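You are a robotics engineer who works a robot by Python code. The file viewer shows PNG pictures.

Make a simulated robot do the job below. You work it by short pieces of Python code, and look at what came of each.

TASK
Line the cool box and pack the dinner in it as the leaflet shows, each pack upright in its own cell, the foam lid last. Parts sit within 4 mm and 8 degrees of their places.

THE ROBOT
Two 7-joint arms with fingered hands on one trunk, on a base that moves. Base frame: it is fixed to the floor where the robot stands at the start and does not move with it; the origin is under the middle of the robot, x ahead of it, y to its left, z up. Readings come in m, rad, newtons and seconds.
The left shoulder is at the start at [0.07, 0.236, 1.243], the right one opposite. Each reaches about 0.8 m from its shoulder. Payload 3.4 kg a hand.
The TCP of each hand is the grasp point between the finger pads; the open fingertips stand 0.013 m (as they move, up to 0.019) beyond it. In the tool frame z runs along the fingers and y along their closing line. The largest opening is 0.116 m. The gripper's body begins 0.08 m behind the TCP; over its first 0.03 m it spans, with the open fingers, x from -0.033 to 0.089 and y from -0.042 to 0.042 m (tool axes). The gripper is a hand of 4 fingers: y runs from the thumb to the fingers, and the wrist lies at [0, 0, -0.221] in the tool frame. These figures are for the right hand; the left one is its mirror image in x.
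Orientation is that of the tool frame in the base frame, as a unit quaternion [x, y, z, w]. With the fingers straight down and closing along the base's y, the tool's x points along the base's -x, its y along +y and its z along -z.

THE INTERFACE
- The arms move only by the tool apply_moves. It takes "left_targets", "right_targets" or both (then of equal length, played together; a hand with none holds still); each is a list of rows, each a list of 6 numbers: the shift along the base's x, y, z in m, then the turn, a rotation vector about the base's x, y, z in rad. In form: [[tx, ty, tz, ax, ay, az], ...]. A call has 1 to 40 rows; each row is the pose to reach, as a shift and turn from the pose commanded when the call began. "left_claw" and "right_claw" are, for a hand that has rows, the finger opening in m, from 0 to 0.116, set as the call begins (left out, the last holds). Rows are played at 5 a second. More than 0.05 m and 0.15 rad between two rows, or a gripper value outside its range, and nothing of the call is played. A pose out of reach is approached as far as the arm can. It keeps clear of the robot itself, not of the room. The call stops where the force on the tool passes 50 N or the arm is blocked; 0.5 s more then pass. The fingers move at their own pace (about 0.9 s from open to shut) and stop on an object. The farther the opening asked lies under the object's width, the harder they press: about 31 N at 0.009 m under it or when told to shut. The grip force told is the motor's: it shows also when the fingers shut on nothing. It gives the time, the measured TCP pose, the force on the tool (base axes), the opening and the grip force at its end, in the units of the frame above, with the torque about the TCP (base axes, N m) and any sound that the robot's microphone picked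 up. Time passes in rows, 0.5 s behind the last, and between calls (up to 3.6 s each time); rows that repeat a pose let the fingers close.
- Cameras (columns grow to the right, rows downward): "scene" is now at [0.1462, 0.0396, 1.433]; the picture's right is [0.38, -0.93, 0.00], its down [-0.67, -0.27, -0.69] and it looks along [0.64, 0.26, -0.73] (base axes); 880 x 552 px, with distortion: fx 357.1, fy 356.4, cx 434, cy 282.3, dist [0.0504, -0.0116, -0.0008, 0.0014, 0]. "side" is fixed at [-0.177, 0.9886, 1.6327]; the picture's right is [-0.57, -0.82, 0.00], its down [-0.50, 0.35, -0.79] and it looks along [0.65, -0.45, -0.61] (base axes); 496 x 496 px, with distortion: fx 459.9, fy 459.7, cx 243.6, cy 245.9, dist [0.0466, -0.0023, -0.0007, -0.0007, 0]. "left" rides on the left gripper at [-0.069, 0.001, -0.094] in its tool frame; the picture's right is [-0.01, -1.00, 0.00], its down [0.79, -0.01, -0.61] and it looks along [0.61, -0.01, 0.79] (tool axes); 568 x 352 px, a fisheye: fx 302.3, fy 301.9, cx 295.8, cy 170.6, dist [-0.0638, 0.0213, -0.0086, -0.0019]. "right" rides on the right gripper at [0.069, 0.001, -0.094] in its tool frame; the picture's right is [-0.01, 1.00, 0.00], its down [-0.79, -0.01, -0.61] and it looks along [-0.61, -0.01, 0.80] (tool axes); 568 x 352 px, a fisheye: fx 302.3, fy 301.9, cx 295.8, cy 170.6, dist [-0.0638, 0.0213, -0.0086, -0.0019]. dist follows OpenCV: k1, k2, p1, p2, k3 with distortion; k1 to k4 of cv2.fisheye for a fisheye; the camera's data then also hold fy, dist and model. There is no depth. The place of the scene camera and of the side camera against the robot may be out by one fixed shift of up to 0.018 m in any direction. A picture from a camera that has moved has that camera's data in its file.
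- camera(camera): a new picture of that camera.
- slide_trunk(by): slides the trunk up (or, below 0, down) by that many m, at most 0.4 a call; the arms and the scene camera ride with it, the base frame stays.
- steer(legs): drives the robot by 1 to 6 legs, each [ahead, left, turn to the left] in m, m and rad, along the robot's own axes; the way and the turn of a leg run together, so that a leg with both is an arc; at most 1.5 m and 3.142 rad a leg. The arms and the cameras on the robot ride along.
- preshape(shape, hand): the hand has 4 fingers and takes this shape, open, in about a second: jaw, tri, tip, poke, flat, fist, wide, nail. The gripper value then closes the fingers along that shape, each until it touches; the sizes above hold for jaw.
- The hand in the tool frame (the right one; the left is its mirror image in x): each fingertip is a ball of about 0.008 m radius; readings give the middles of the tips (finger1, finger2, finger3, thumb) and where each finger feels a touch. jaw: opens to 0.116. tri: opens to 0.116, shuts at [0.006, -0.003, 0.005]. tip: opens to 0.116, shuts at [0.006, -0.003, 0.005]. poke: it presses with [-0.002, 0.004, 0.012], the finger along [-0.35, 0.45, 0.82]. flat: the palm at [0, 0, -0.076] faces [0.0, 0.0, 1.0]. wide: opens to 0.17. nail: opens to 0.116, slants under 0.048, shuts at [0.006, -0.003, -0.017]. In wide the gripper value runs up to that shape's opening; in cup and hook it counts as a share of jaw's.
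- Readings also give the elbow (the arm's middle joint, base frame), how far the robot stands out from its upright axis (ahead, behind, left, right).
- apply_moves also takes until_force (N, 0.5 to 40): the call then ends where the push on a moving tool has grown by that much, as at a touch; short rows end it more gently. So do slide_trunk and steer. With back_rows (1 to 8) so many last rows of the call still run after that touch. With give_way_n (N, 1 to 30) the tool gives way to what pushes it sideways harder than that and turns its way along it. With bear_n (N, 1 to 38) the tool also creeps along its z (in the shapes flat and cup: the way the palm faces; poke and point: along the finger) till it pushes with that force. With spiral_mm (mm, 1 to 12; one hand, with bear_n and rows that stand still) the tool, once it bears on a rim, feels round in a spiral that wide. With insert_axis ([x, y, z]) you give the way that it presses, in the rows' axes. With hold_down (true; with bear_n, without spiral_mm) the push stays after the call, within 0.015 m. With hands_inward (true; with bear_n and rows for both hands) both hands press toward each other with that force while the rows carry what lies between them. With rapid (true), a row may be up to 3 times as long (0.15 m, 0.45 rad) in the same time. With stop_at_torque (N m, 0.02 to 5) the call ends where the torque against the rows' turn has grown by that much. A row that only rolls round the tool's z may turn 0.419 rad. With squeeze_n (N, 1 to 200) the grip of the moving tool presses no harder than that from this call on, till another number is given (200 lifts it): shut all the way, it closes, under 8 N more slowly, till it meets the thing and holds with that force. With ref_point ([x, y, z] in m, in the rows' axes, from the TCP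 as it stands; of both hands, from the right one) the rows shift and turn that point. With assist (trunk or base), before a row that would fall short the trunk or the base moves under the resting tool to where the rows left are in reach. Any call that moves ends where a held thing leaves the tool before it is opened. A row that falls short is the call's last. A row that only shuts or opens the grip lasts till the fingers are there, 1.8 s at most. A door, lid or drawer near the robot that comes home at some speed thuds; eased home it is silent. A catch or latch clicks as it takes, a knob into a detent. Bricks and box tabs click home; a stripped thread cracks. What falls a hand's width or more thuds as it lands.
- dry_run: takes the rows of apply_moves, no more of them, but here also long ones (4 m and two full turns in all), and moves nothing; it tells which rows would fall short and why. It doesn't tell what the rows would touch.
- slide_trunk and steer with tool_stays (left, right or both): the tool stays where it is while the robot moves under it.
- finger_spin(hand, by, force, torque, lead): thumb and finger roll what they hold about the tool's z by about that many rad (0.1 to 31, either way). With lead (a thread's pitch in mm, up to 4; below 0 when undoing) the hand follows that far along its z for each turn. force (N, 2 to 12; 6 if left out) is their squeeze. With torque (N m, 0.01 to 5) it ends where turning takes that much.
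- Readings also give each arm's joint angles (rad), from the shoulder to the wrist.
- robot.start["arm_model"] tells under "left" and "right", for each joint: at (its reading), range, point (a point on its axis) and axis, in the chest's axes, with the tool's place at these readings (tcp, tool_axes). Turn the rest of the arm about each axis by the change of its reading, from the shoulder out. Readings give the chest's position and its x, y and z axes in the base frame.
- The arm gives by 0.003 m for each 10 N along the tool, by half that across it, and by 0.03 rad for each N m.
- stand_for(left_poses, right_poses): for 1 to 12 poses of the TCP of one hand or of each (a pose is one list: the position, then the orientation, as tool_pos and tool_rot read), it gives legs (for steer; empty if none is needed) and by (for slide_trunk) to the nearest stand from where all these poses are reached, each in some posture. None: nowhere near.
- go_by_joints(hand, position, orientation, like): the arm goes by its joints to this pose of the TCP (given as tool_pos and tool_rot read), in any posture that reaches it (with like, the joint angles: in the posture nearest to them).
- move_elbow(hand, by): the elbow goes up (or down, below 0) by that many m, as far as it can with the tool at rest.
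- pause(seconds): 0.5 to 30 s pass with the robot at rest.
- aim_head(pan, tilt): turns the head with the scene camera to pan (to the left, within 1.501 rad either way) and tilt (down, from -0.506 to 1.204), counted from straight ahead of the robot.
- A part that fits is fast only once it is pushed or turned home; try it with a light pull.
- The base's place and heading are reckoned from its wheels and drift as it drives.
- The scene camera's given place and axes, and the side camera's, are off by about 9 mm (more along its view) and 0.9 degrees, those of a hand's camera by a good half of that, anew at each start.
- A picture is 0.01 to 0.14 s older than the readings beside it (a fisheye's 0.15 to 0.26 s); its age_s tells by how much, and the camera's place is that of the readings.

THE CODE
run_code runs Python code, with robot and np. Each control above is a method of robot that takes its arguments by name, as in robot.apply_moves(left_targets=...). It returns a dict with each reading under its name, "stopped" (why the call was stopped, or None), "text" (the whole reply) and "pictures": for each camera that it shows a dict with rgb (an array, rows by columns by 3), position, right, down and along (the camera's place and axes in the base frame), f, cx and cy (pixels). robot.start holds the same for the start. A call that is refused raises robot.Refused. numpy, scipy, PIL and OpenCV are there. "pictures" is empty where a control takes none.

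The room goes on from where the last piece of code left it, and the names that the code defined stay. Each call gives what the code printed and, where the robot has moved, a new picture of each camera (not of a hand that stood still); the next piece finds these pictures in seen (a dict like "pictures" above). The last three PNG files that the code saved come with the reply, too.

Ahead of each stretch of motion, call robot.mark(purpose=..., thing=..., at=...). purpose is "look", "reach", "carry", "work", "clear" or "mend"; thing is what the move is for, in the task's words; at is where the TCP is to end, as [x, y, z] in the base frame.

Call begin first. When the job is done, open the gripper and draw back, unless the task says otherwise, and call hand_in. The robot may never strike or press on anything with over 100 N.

Request:
begin()

```text
The code runs in /workdir/runs/start0.
clock: 0.0
left_tool_pos: [0.3125, 0.3422, 1.2585]
left_tool_rot: [0.0, 1.0, 0.0, 0.0]
left_ft_force: [0.2, 0.5, -0.5]
left_moment: [-0.03, -0.06, -0.02]
left_opening: 0.1162
left_grip_force: 0.2
left_shape: jaw
left_fingertips: [[-0.0191, 0.0658, 0.0047], [0.0191, 0.0657, 0.0054], [0.0182, -0.067, 0.0053], [-0.0195, -0.0661, 0.0048]]
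left_joint angles: [0.363, 2.192, 0.161, 2.032, -0.784, 1.751, -1.101]
left_elbow: [0.0365, 0.458, 1.4064]
right_tool_pos: [0.3492, -0.0025, 1.218]
right_tool_rot: [0.001, 1.0, 0.0, 0.0]
right_ft_force: [-0.6, -0.8, -0.3]
right_moment: [-0.01, 0.0, -0.01]
right_opening: 0.116
right_grip_force: 0.1
right_shape: jaw
right_fingertips: [[0.0183, 0.066, 0.0052], [-0.0185, 0.0656, 0.0053], [-0.0188, -0.0658, 0.0056], [0.0191, -0.0653, 0.0052]]
right_joint angles: [2.491, 0.295, -1.88, 1.768, -0.71, 1.457, 2.848]
right_elbow: [0.24, -0.2892, 1.4541]
trunk travel left (down, up): [-0.75, 0.19]
robot x, y, heading: [-0.0013, 0.0025, 0.001]
stands out: [0.409, 0.263, 0.534, 0.349]
chest position: [0.0029, 0.002, 1.2428]
chest axes: [[1.0, 0.0, -0.0017], [0.0, 1.0, -0.0012], [0.0017, 0.0012, 1.0]]
head pan, tilt: [0.384, 0.813]
at 0 s; pictures: scene, right, left, side
```

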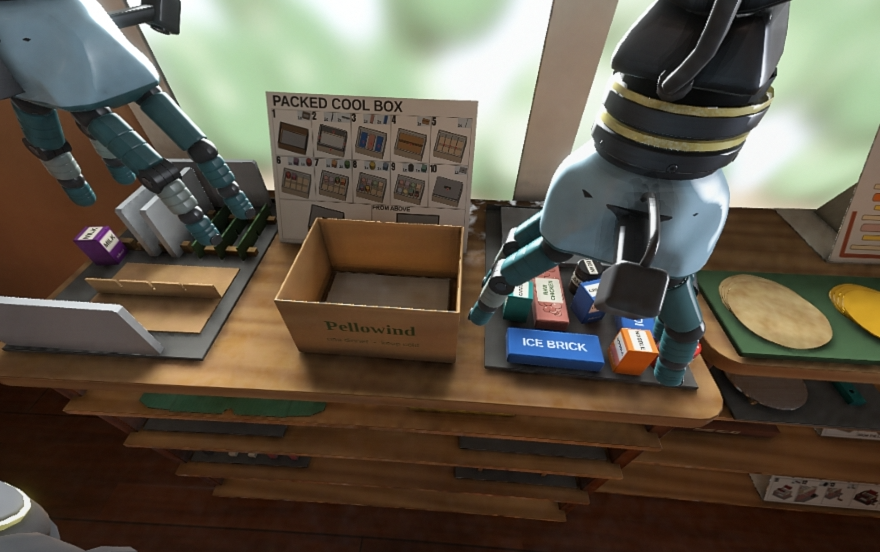

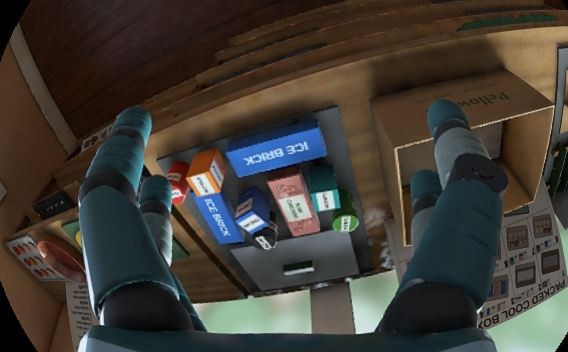

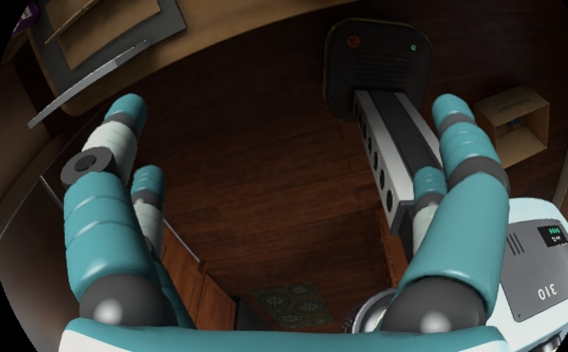

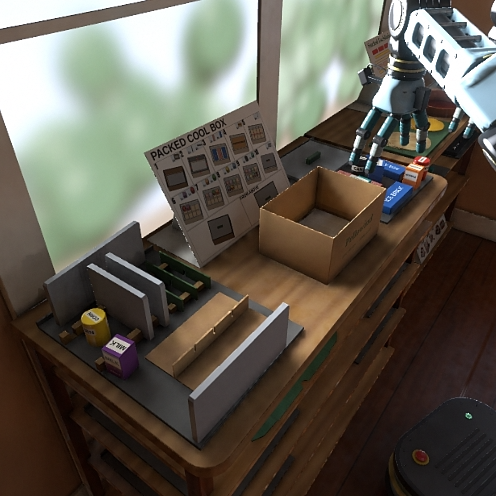

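```python
from PIL import Image
import cv2, os
print(robot.start.keys())
P=robot.start['pictures']
for k,v in P.items():
    print(k,{a:(b if a!='rgb' else b.shape) for a,b in v.items()})
def crop(pic,box,s,name):
    im=Image.fromarray(pic['rgb'] if isinstance(pic,dict) else pic).crop(box)
    im=im.resize((int(im.width*s),int(im.height*s)),Image.LANCZOS); im.save(name); return name
crop(P['scene'],(255,80,490,250),6,'a.png')
crop(P['side'],(130,90,300,280),6,'b.png')
print(robot.start['arm_model'])
```

```text
dict_keys(['stopped', 'text', 'clock', 'left_tool_pos', 'left_tool_rot', 'left_ft_force', 'left_moment', 'left_opening', 'left_grip_force', 'left_shape', 'left_fingertips', 'left_joint angles', 'left_elbow', 'right_tool_pos', 'right_tool_rot', 'right_ft_force', 'right_moment', 'right_opening', 'right_grip_force', 'right_shape', 'right_fingertips', 'right_joint angles', 'right_elbow', 'trunk travel left (down, up)', 'robot x, y, heading', 'stands out', 'chest position', 'chest axes', 'head pan, tilt', 'pictures', 'arm_model'])
scene {'position': array([0.1462, 0.0396, 1.433 ]), 'right': array([ 3.75e-01, -9.27e-01,  4.00e-04]), 'down': array([-0.6743, -0.2731, -0.6861]), 'along': array([ 0.6361,  0.257 , -0.7275]), 'f': 357.1, 'cx': 434.0, 'cy': 282.3, 'fy': 356.4, 'dist': array([ 0.0504, -0.0116, -0.0008,  0.0014,  0.    ]), 'model': 'radial', 'age_s': 0.021, 'rgb': (552, 880, 3)}
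right {'position': array([ 0.28  , -0.0022,  1.3104]), 'right': array([ 0.01  ,  0.9999, -0.0017]), 'down': array([ 0.7951, -0.0069,  0.6064]), 'along': array([ 0.6063, -0.0075, -0.7952]), 'f': 302.3, 'cx': 295.8, 'cy': 170.6, 'fy': 301.9, 'dist': array([-0.0638,  0.0213, -0.0086, -0.0019]), 'model': 'fisheye', 'age_s': 0.212, 'rgb': (352, 568, 3)}
left {'position': array([0.3825, 0.3438, 1.3522]), 'right': array([ 0.0098, -1.    ,  0.001 ]), 'down': array([-0.7945, -0.0072,  0.6073]), 'along': array([-0.6073, -0.0068, -0.7945]), 'f': 302.3, 'cx': 295.8, 'cy': 170.6, 'fy': 301.9, 'dist': array([-0.0638,  0.0213, -0.0086, -0.0019]), 'model': 'fisheye', 'age_s': 0.248, 'rgb': (352, 568, 3)}
side {'position': array([-0.177 ,  0.9886,  1.6327]), 'right': array([-0.5702, -0.8215,  0.    ]), 'down': array([-0.4996,  0.3468, -0.7938]), 'along': array([ 0.6521, -0.4526, -0.6081]), 'f': 459.9, 'cx': 243.6, 'cy': 245.9, 'fy': 459.7, 'dist': array([ 0.0466, -0.0023, -0.0007, -0.0007,  0.    ]), 'model': 'radial', 'age_s': 0.032, 'rgb': (496, 496, 3)}
{'left': {'at': [0.36338, 2.19301, 0.15987, 2.03121, -0.78313, 1.75144, -1.102], 'range': [[-1.15192, 2.96706], [-0.40143, 2.56563], [-2.56563, 2.56563], [0.03491, 2.51327], [-2.86234, 2.86234], [-2.00713, 2.00713], [-3.00197, 3.00197]], 'point': [[0.0679, 0.1678, 0.0004], [0.0679, 0.2347, 0.0005], [0.0509, 0.3013, 0.0452], [0.0361, 0.4541, 0.1632], [0.1271, 0.4306, 0.2009], [0.3082, 0.3388, 0.2383], [0.3084, 0.3389, 0.1833]], 'axis': [[0.0, -1.0, -0.0012], [0.9341, -0.0004, 0.357], [0.2081, -0.812, -0.5453], [0.4351, 0.5762, -0.6919], [-0.8772, 0.4444, -0.1816], [0.4515, 0.8923, 0.0027], [-0.0031, -0.0015, 1.0]], 'slides': [False, False, False, False, False, False, False], 'tcp': [0.3089, 0.3392, 0.0169], 'tool_axes': [[-1.0, -0.0004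, -0.0031], [-0.0004, 1.0, 0.0015], [0.0031, 0.0015, -1.0]]}, 'right': {'at': [2.49076, 0.29514, -1.87937, 1.76715, -0.71105, 1.45665, 2.8489], 'range': [[-1.15192, 2.96706], [-0.40143, 2.56563], [-2.56563, 2.56563], [0.03491, 2.51327], [-2.86234, 2.86234], [-2.00713, 2.00713], [-3.00197, 3.00197]], 'point': [[0.0679, -0.1706, 0.0], [0.0679, -0.2375, -0.0001], [0.1154, -0.2615, 0.0624], [0.2378, -0.2912, 0.2094], [0.2844, -0.2019, 0.2202], [0.344, -0.0057, 0.1973], [0.3442, -0.0056, 0.1423]], 'axis': [[0.0, -1.0, -0.0012], [0.7966, 0.0007, -0.6045], [0.5784, -0.2917, 0.7618], [-0.7056, 0.2898, 0.6466], [0.2887, 0.951, -0.1111], [-0.957, 0.2902, -0.0025], [0.0032, 0.002, -1.0]], 'slides': [False, False, False, False, False, False, False], 'tcp': [0.3447, -0.0052, -0.0241], 'tool_axes': [[-1.0, 0.0018, -0.0032], [0.0018, 1.0, 0.002], [0.0032, 0.002, -1.0]]}}
at 0 s; pictures: a.png, b.png
```

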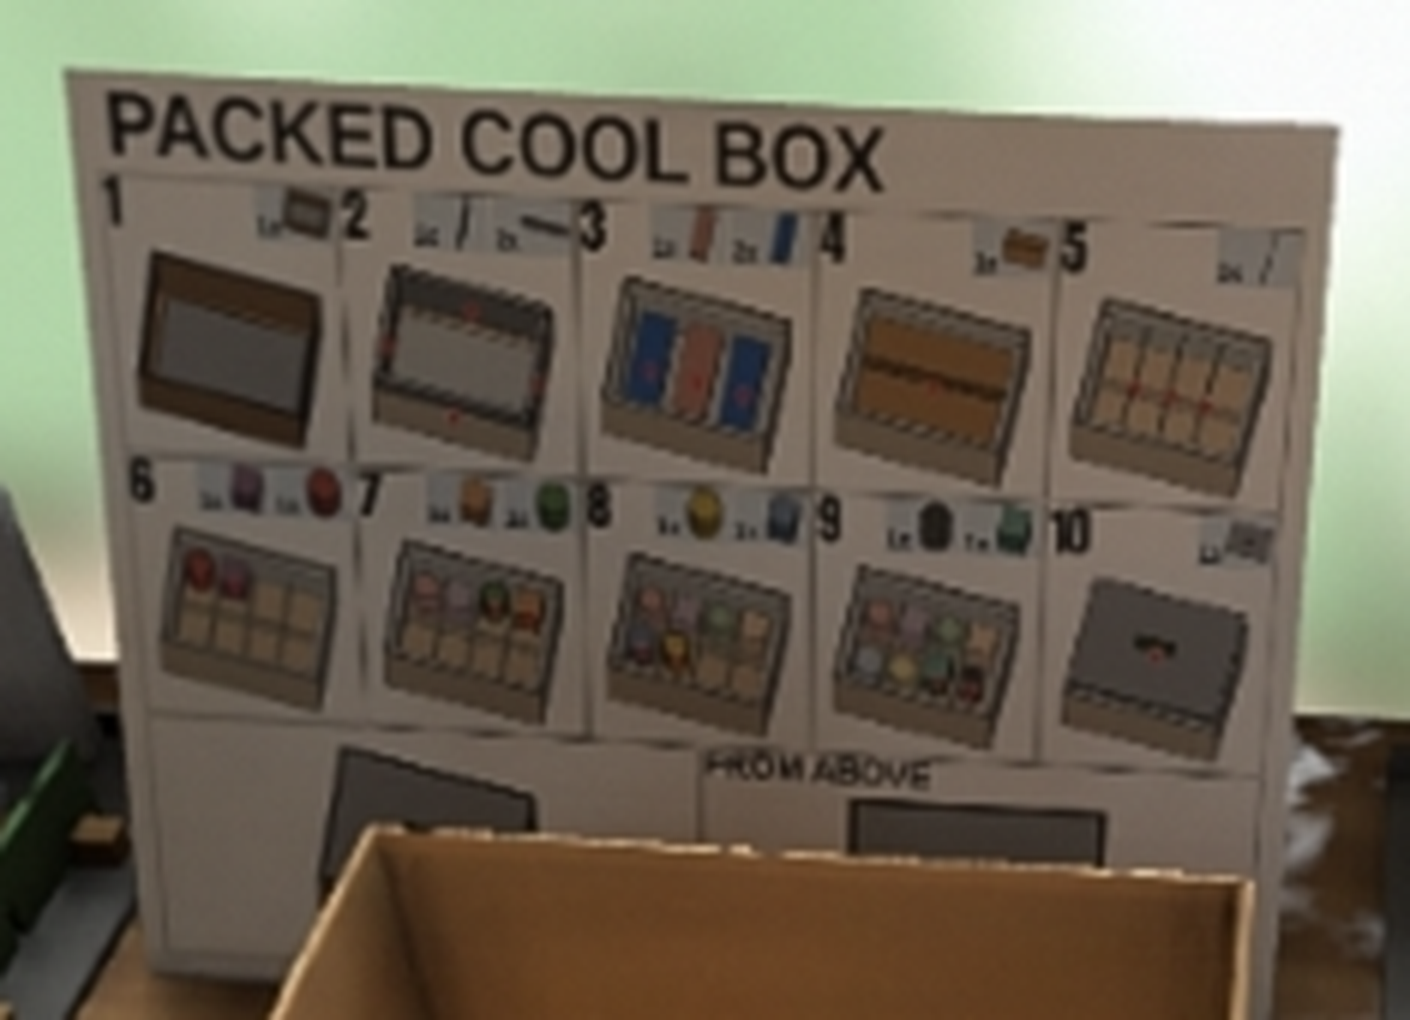

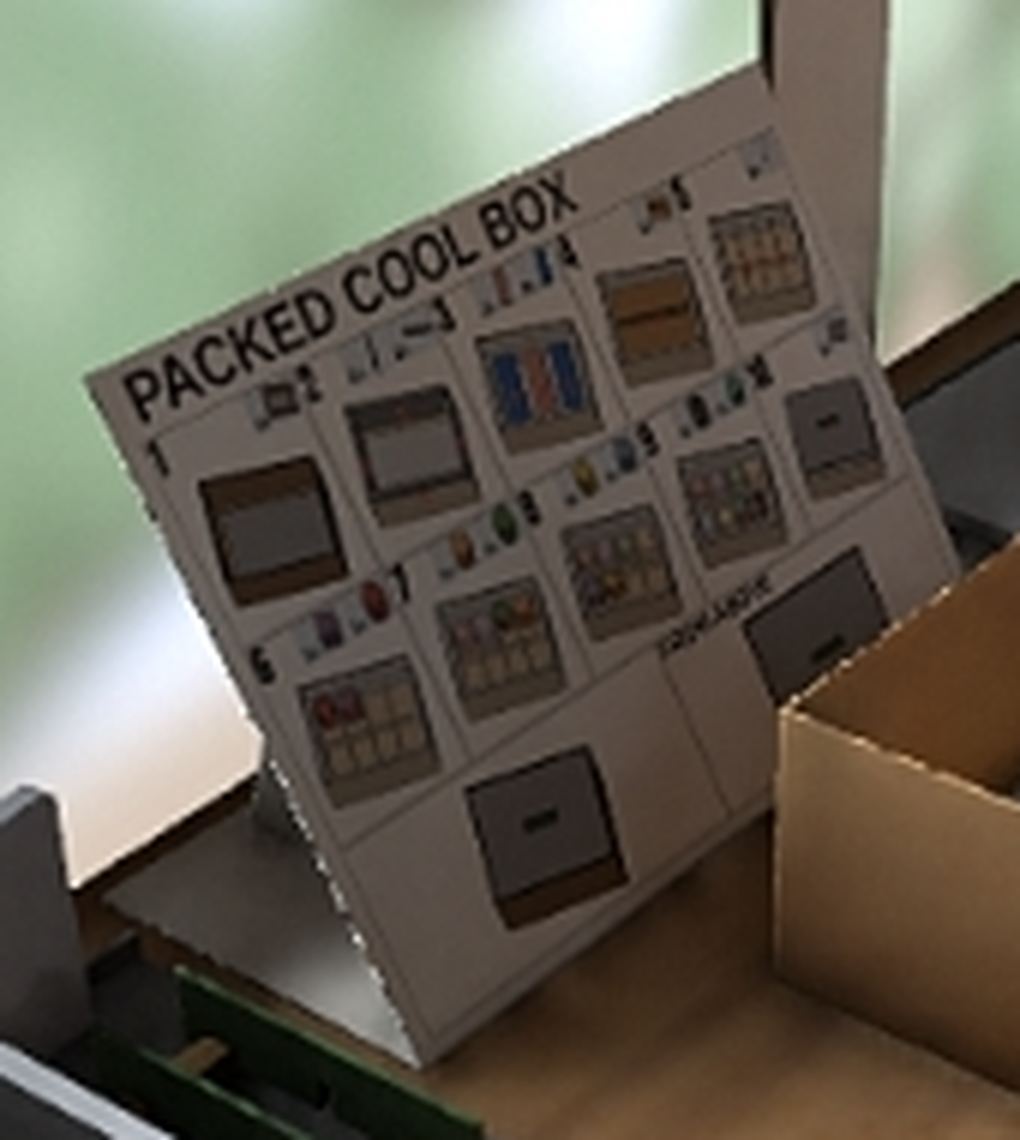

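```python
crop(P['scene'],(0,140,300,380),4.5,'a.png')
crop(P['side'],(20,200,320,460),4.5,'b.png')
crop(P['right'],(140,90,400,310),5,'c.png')
```

```text
at 0 s; pictures: a.png, b.png, c.png
```

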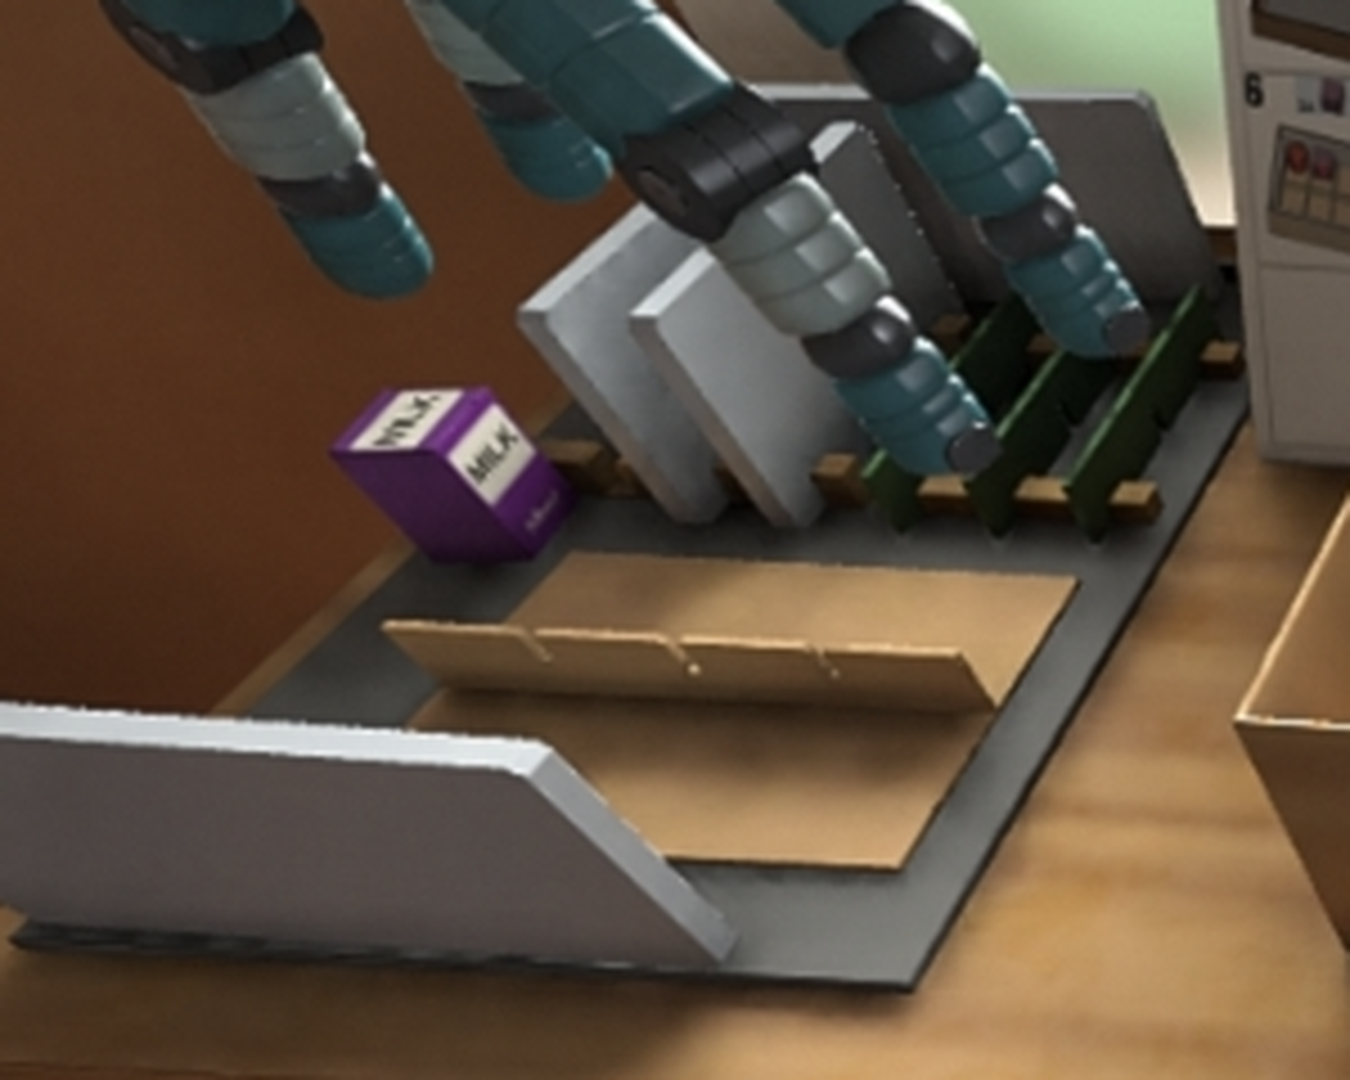

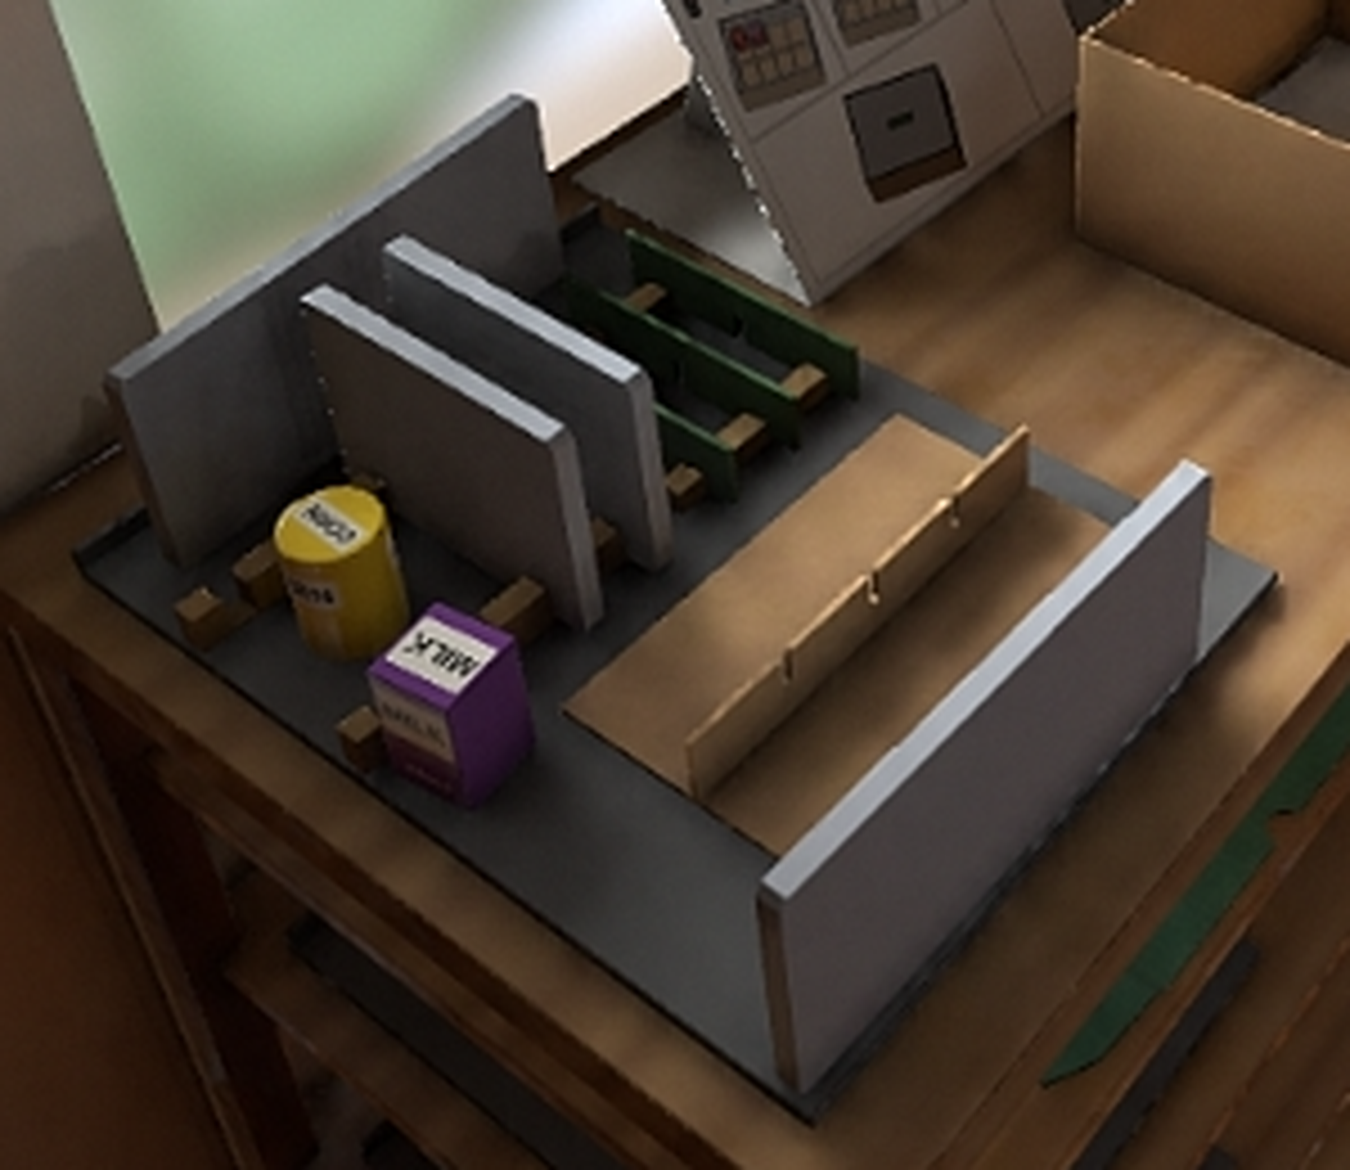

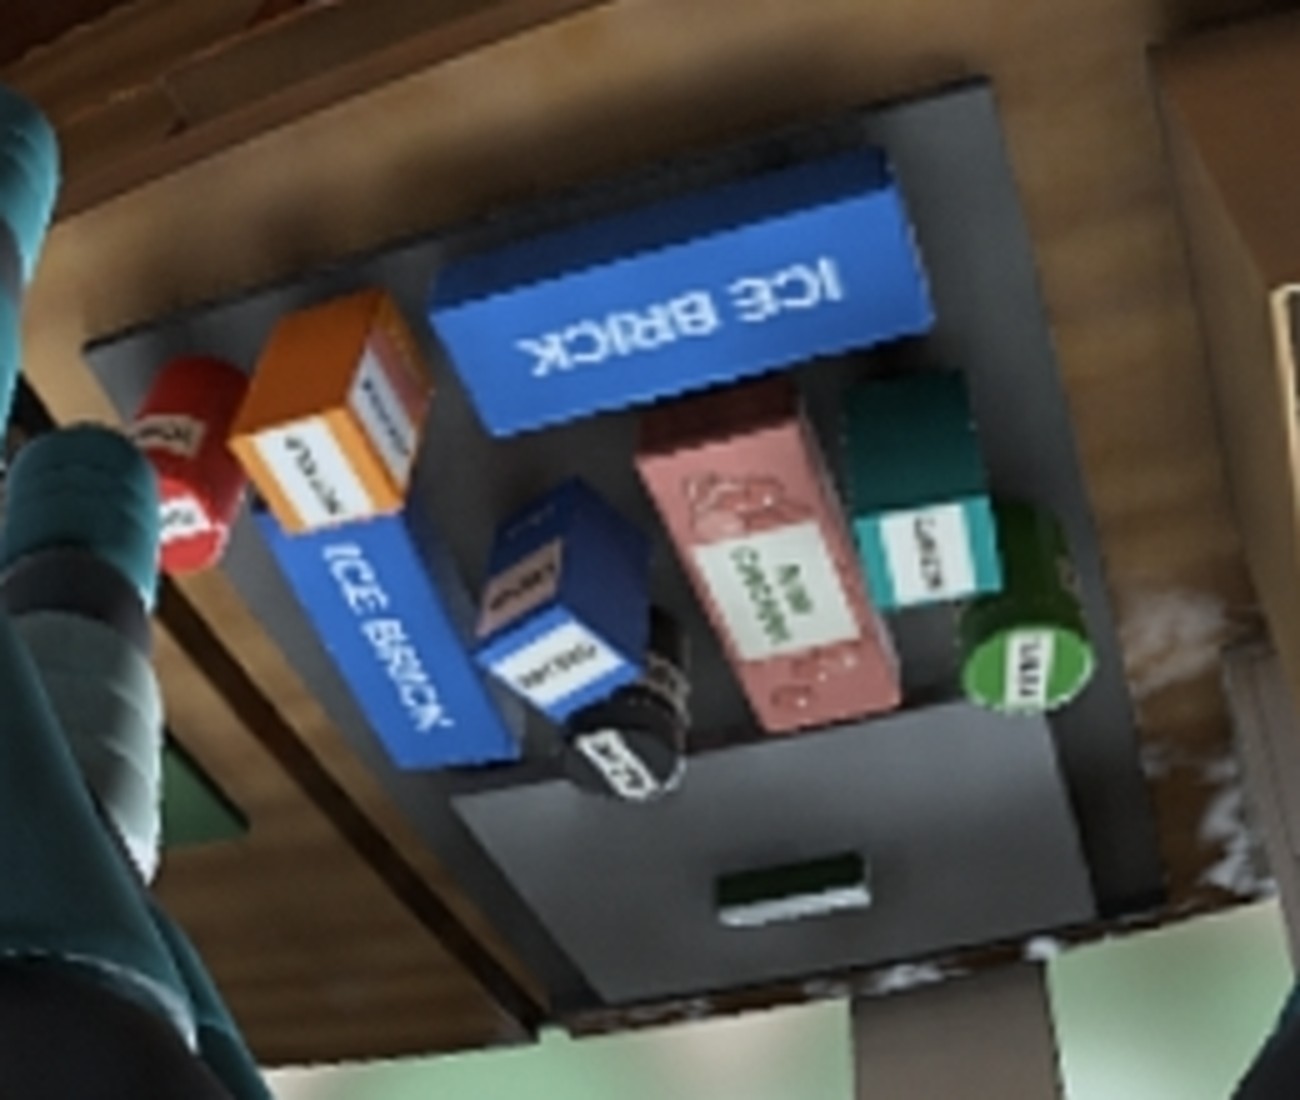

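```python
np.set_printoptions(precision=4,suppress=True,linewidth=160)
from scipy.spatial.transform import Rotation as Rot
from scipy.optimize import least_squares
def camR(c):
    R=np.array([c['right'],c['down'],c['along']],float).T
    u,s,vt=np.linalg.svd(R); return u@vt
def Kof(c): return np.array([[c['f'],0,c['cx']],[0,c['fy'],c['cy']],[0,0,1.]])
def ray(c,uv):
    p=np.array(uv,float).reshape(-1,1,2)
    if c['model']=='fisheye': n=cv2.fisheye.undistortPoints(p,Kof(c),np.array(c['dist'],float))
    else: n=cv2.undistortPoints(p,Kof(c),np.array(c['dist'],float))
    n=n.reshape(-1,2); d=np.c_[n,np.ones(len(n))]; d=d@camR(c).T
    d/=np.linalg.norm(d,axis=1)[:,None]
    return d[0] if np.ndim(uv)==1 else d
def proj(c,X):
    X=np.array(X,float); x=(X.reshape(-1,3)-c['position'])@camR(c)
    if c['model']=='fisheye':
        r=np.hypot(x[:,0],x[:,1]); th=np.arctan2(r,x[:,2]); k=c['dist']
        td=th*(1+k[0]*th**2+k[1]*th**4+k[2]*th**6+k[3]*th**8); s=td/np.maximum(r,1e-12)
        uv=np.c_[c['f']*x[:,0]*s+c['cx'],c['fy']*x[:,1]*s+c['cy']]
    else:
        a=x[:,0]/x[:,2]; b=x[:,1]/x[:,2]; r2=a*a+b*b; k1,k2,p1,p2,k3=c['dist']
        g=1+k1*r2+k2*r2**2+k3*r2**3
        uv=np.c_[c['f']*(a*g+2*p1*a*b+p2*(r2+2*a*a))+c['cx'],c['fy']*(b*g+p1*(r2+2*b*b)+2*p2*a*b)+c['cy']]
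    return uv[0] if X.ndim==1 else uv
def onz(c,uv,z):
    d=ray(c,uv); p=np.array(c['position'])
    if d.ndim==1: return p+d*(z-p[2])/d[2]
    return p+d*((z-p[2])/d[:,2])[:,None]
def tri(*obs):
    A=np.zeros((3,3)); b=np.zeros(3)
    for c,uv in obs:
        d=ray(c,uv); M=np.eye(3)-np.outer(d,d); A+=M; b+=M@c['position']
    X=np.linalg.solve(A,b)
    return X,[np.round(np.linalg.norm(np.cross(X-c['position'],ray(c,uv))),4) for c,uv in obs]
from PIL import ImageDraw
def grid(pic,box,s,name,step=10,pts=None,segs=None,gain=1.0):
    a=pic['rgb']
    if gain!=1: a=(255*(a/255.)**(1/gain)).astype(np.uint8)
    im=Image.fromarray(a).crop(box); im=im.resize((int(im.width*s),int(im.height*s)),Image.BICUBIC)
    d=ImageDraw.Draw(im)
    f=lambda u,v:((u-box[0]+.5)*s,(v-box[1]+.5)*s)
    for u in range(-(-box[0]//step)*step,box[2],step):
        x=f(u,0)[0]; d.line([x,0,x,8],fill=(255,255,0)); d.text((x+2,8),str(u),fill=(255,255,0))
        for v in range(-(-box[1]//step)*step,box[3],step):
            y=f(0,v)[1]; d.point([(x,y),(x+1,y),(x,y+1),(x-1,y),(x,y-1)],fill=(255,255,0))
    for v in range(-(-box[1]//step)*step,box[3],step):
        y=f(0,v)[1]; d.line([0,y,8,y],fill=(255,255,0)); d.text((10,y-5),str(v),fill=(255,255,0))
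    if pts is not None:
        for p in pts:
            x,y=f(*p); d.ellipse([x-3,y-3,x+3,y+3],outline=(255,0,255))
    if segs is not None:
        for sg in segs:
            d.line([f(*p) for p in sg],fill=(255,0,255),width=1)
    im.save(name)
S0,D0,R0,L0=P['scene'],P['side'],P['right'],P['left']
grid(S0,(260,200,480,375),6,'a.png',gain=1.3)
grid(D0,(245,155,400,295),8,'b.png',gain=1.3)
grid(R0,(360,55,568,260),6,'c.png',gain=1.3)
```

```text
at 0 s; pictures: a.png, b.png, c.png
```

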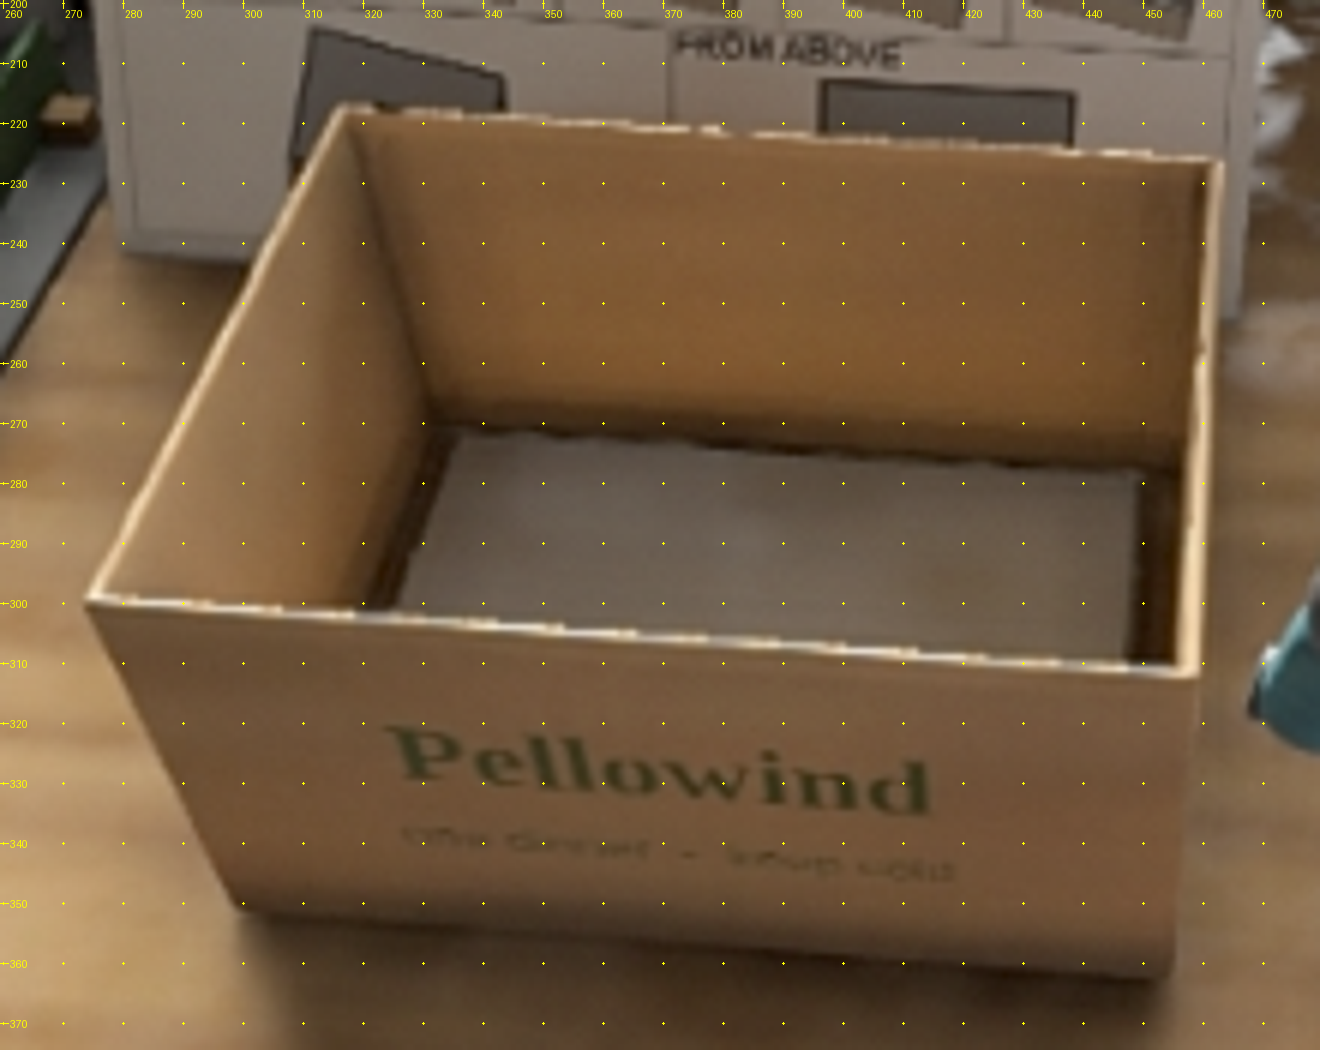

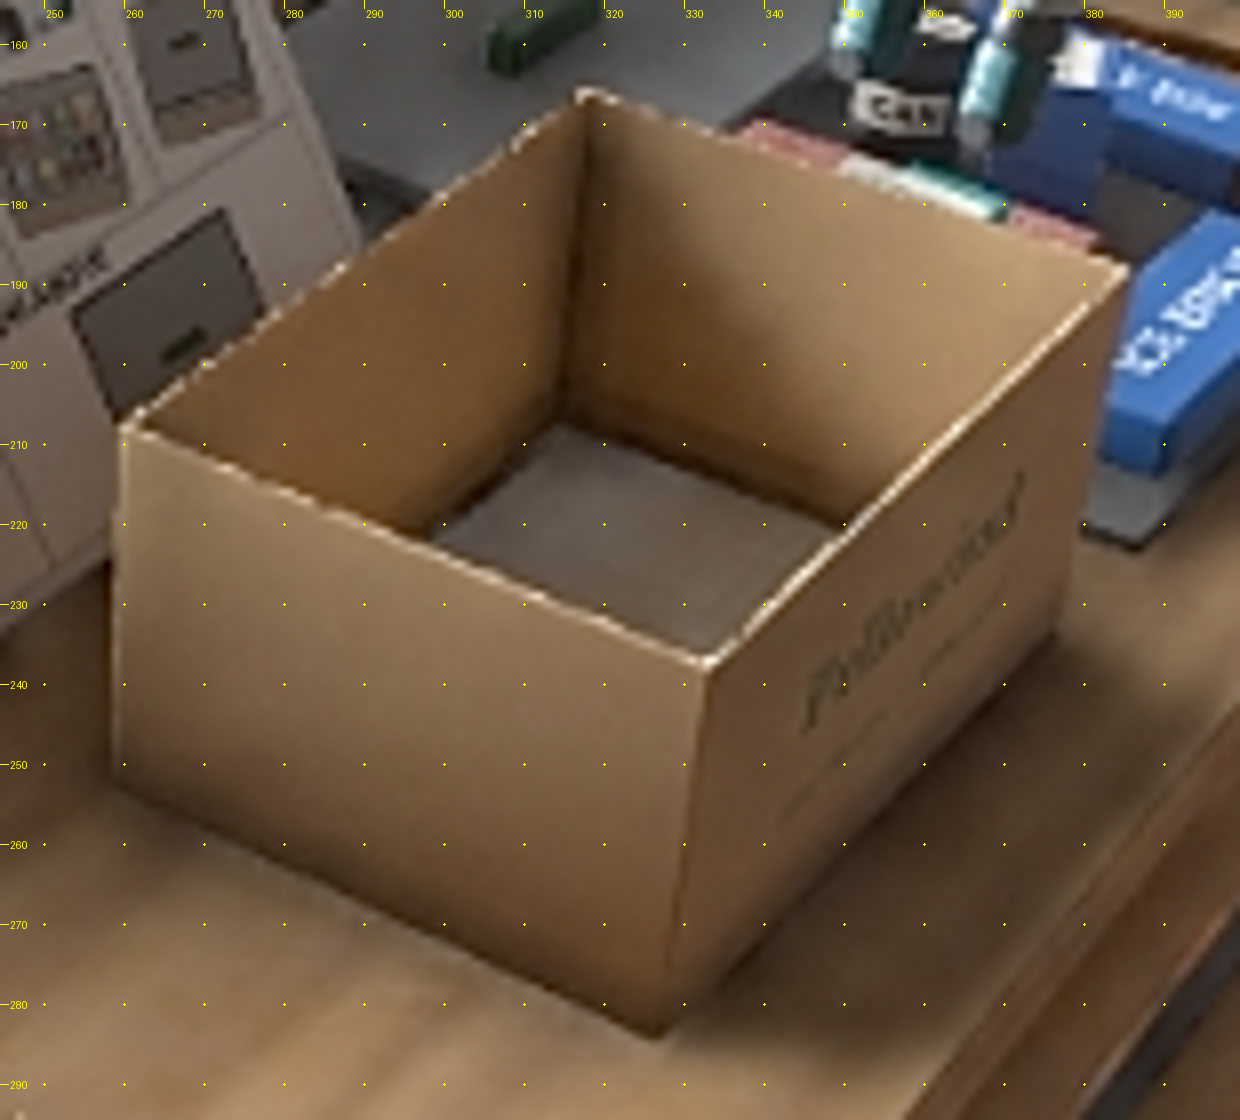

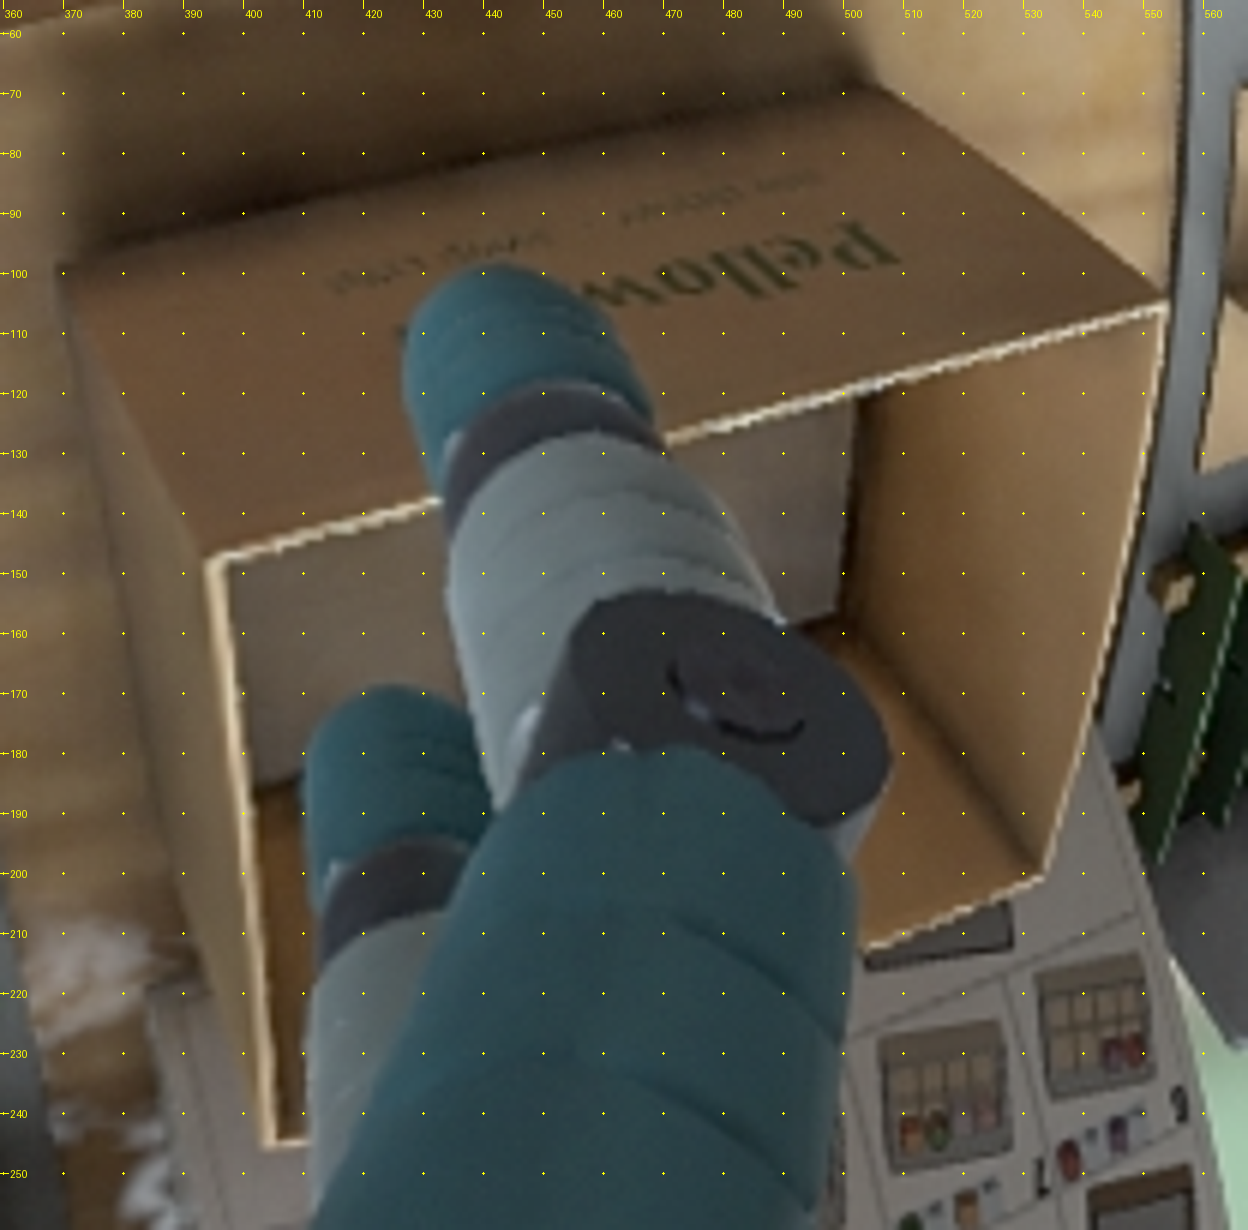

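```python
boxobs={
'FLt':[(S0,(273.8,299.5)),(D0,(333,238)),(R0,(554.3,105))],
'FRt':[(S0,(459,312.3)),(D0,(385.5,188)),(R0,(393.7,147.5))],
'BLt':[(S0,(316,216.8)),(D0,(259.5,208)),(R0,(533.5,201.3))],
'BRt':[(S0,(463.3,225.8)),(D0,(317.5,165.5)),(R0,(403.3,245.8))],
'FLb':[(S0,(299,351)),(D0,(327,284.5)),(R0,(505,68.5))],
'FRb':[(S0,(454.8,362.5)),(D0,(376.7,233.7)),(R0,(368.5,98.5))],
}
for k,o in boxobs.items():
    print(k,tri(*o),tri(*o[:2])[0],tri(o[1],o[2])[0])
```

```text
FLt (array([0.3769, 0.3698, 1.0336]), [np.float64(0.0121), np.float64(0.0031), np.float64(0.0117)]) [0.3692 0.3756 1.0433] [0.3821 0.3603 1.0283]
FRt (array([0.4546, 0.1148, 1.0366]), [np.float64(0.0105), np.float64(0.0019), np.float64(0.0096)]) [0.4464 0.1234 1.0444] [0.459  0.1067 1.0333]
BLt (array([0.5657, 0.4291, 1.0332]), [np.float64(0.0124), np.float64(0.0025), np.float64(0.0118)]) [0.5563 0.4344 1.0432] [0.5715 0.4213 1.0272]
BRt (array([0.6431, 0.1729, 1.0352]), [np.float64(0.0106), np.float64(0.0028), np.float64(0.0101)]) [0.6339 0.181  1.0437] [0.6488 0.1651 1.0308]
FLb (array([0.376 , 0.3681, 0.8973]), [np.float64(0.0144), np.float64(0.0029), np.float64(0.0135)]) [0.3676 0.3754 0.9101] [0.3813 0.3583 0.8896]
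FRb (array([0.4543, 0.1145, 0.8973]), [np.float64(0.0112), np.float64(0.004), np.float64(0.0103)]) [0.4455 0.1236 0.9068] [0.4585 0.1058 0.8914]
at 0 s; pictures: none, as the robot has not moved
```

```python
YAW=0.296
def uv2xy(u,v,yaw=None):
    yaw=YAW if yaw is None else yaw
    return np.cos(yaw)*u-np.sin(yaw)*v, np.sin(yaw)*u+np.cos(yaw)*v
def xy2uv(p,yaw=None):
    yaw=YAW if yaw is None else yaw
    p=np.array(p,float); q=p.copy()
    q[...,0]=np.cos(yaw)*p[...,0]+np.sin(yaw)*p[...,1]; q[...,1]=-np.sin(yaw)*p[...,0]+np.cos(yaw)*p[...,1]
    return q
def topview(c,z,ur,vr,res,name=None,gain=1.3,step=0.05,segs=None):
    us=np.arange(ur[1],ur[0],-res); vs=np.arange(vr[1],vr[0],-res)
    V,U=np.meshgrid(vs,us); x,y=uv2xy(U,V)
    X=np.stack([x,y,np.full_like(x,z)],-1).reshape(-1,3)
    p=proj(c,X).reshape(U.shape+(2,)).astype(np.float32)
    a=cv2.remap(c['rgb'],p[...,0],p[...,1],cv2.INTER_CUBIC)
    a=(255*(a/255.)**(1/gain)).astype(np.uint8)
    im=Image.fromarray(a); d=ImageDraw.Draw(im)
    for u in np.arange(np.ceil(ur[0]/step)*step,ur[1],step):
        y=(ur[1]-u)/res; d.text((2,y-5),'%.2f'%u,fill=(255,255,0))
        for v in np.arange(np.ceil(vr[0]/step)*step,vr[1],step):
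            x=(vr[1]-v)/res; d.point([(x,y),(x+1,y),(x,y+1),(x-1,y),(x,y-1)],fill=(255,255,0))
    for v in np.arange(np.ceil(vr[0]/step)*step,vr[1],step):
        d.text(((vr[1]-v)/res-10,2),'%.2f'%v,fill=(255,255,0))
    if segs is not None:
        for sg in segs: d.line([((vr[1]-p[1])/res,(ur[1]-p[0])/res) for p in sg],fill=(255,0,255))
    if name: im.save(name)
    return im
topview(S0,0.908,(0.25,1.0),(-0.55,0.85),0.001,'a.png')
topview(D0,0.897,(0.25,1.0),(-0.55,0.85),0.001,'b.png')
topview(R0,0.892,(0.25,1.0),(-0.55,0.85),0.001,'c.png')
```

```text
at 0 s; pictures: a.png, b.png, c.png
```

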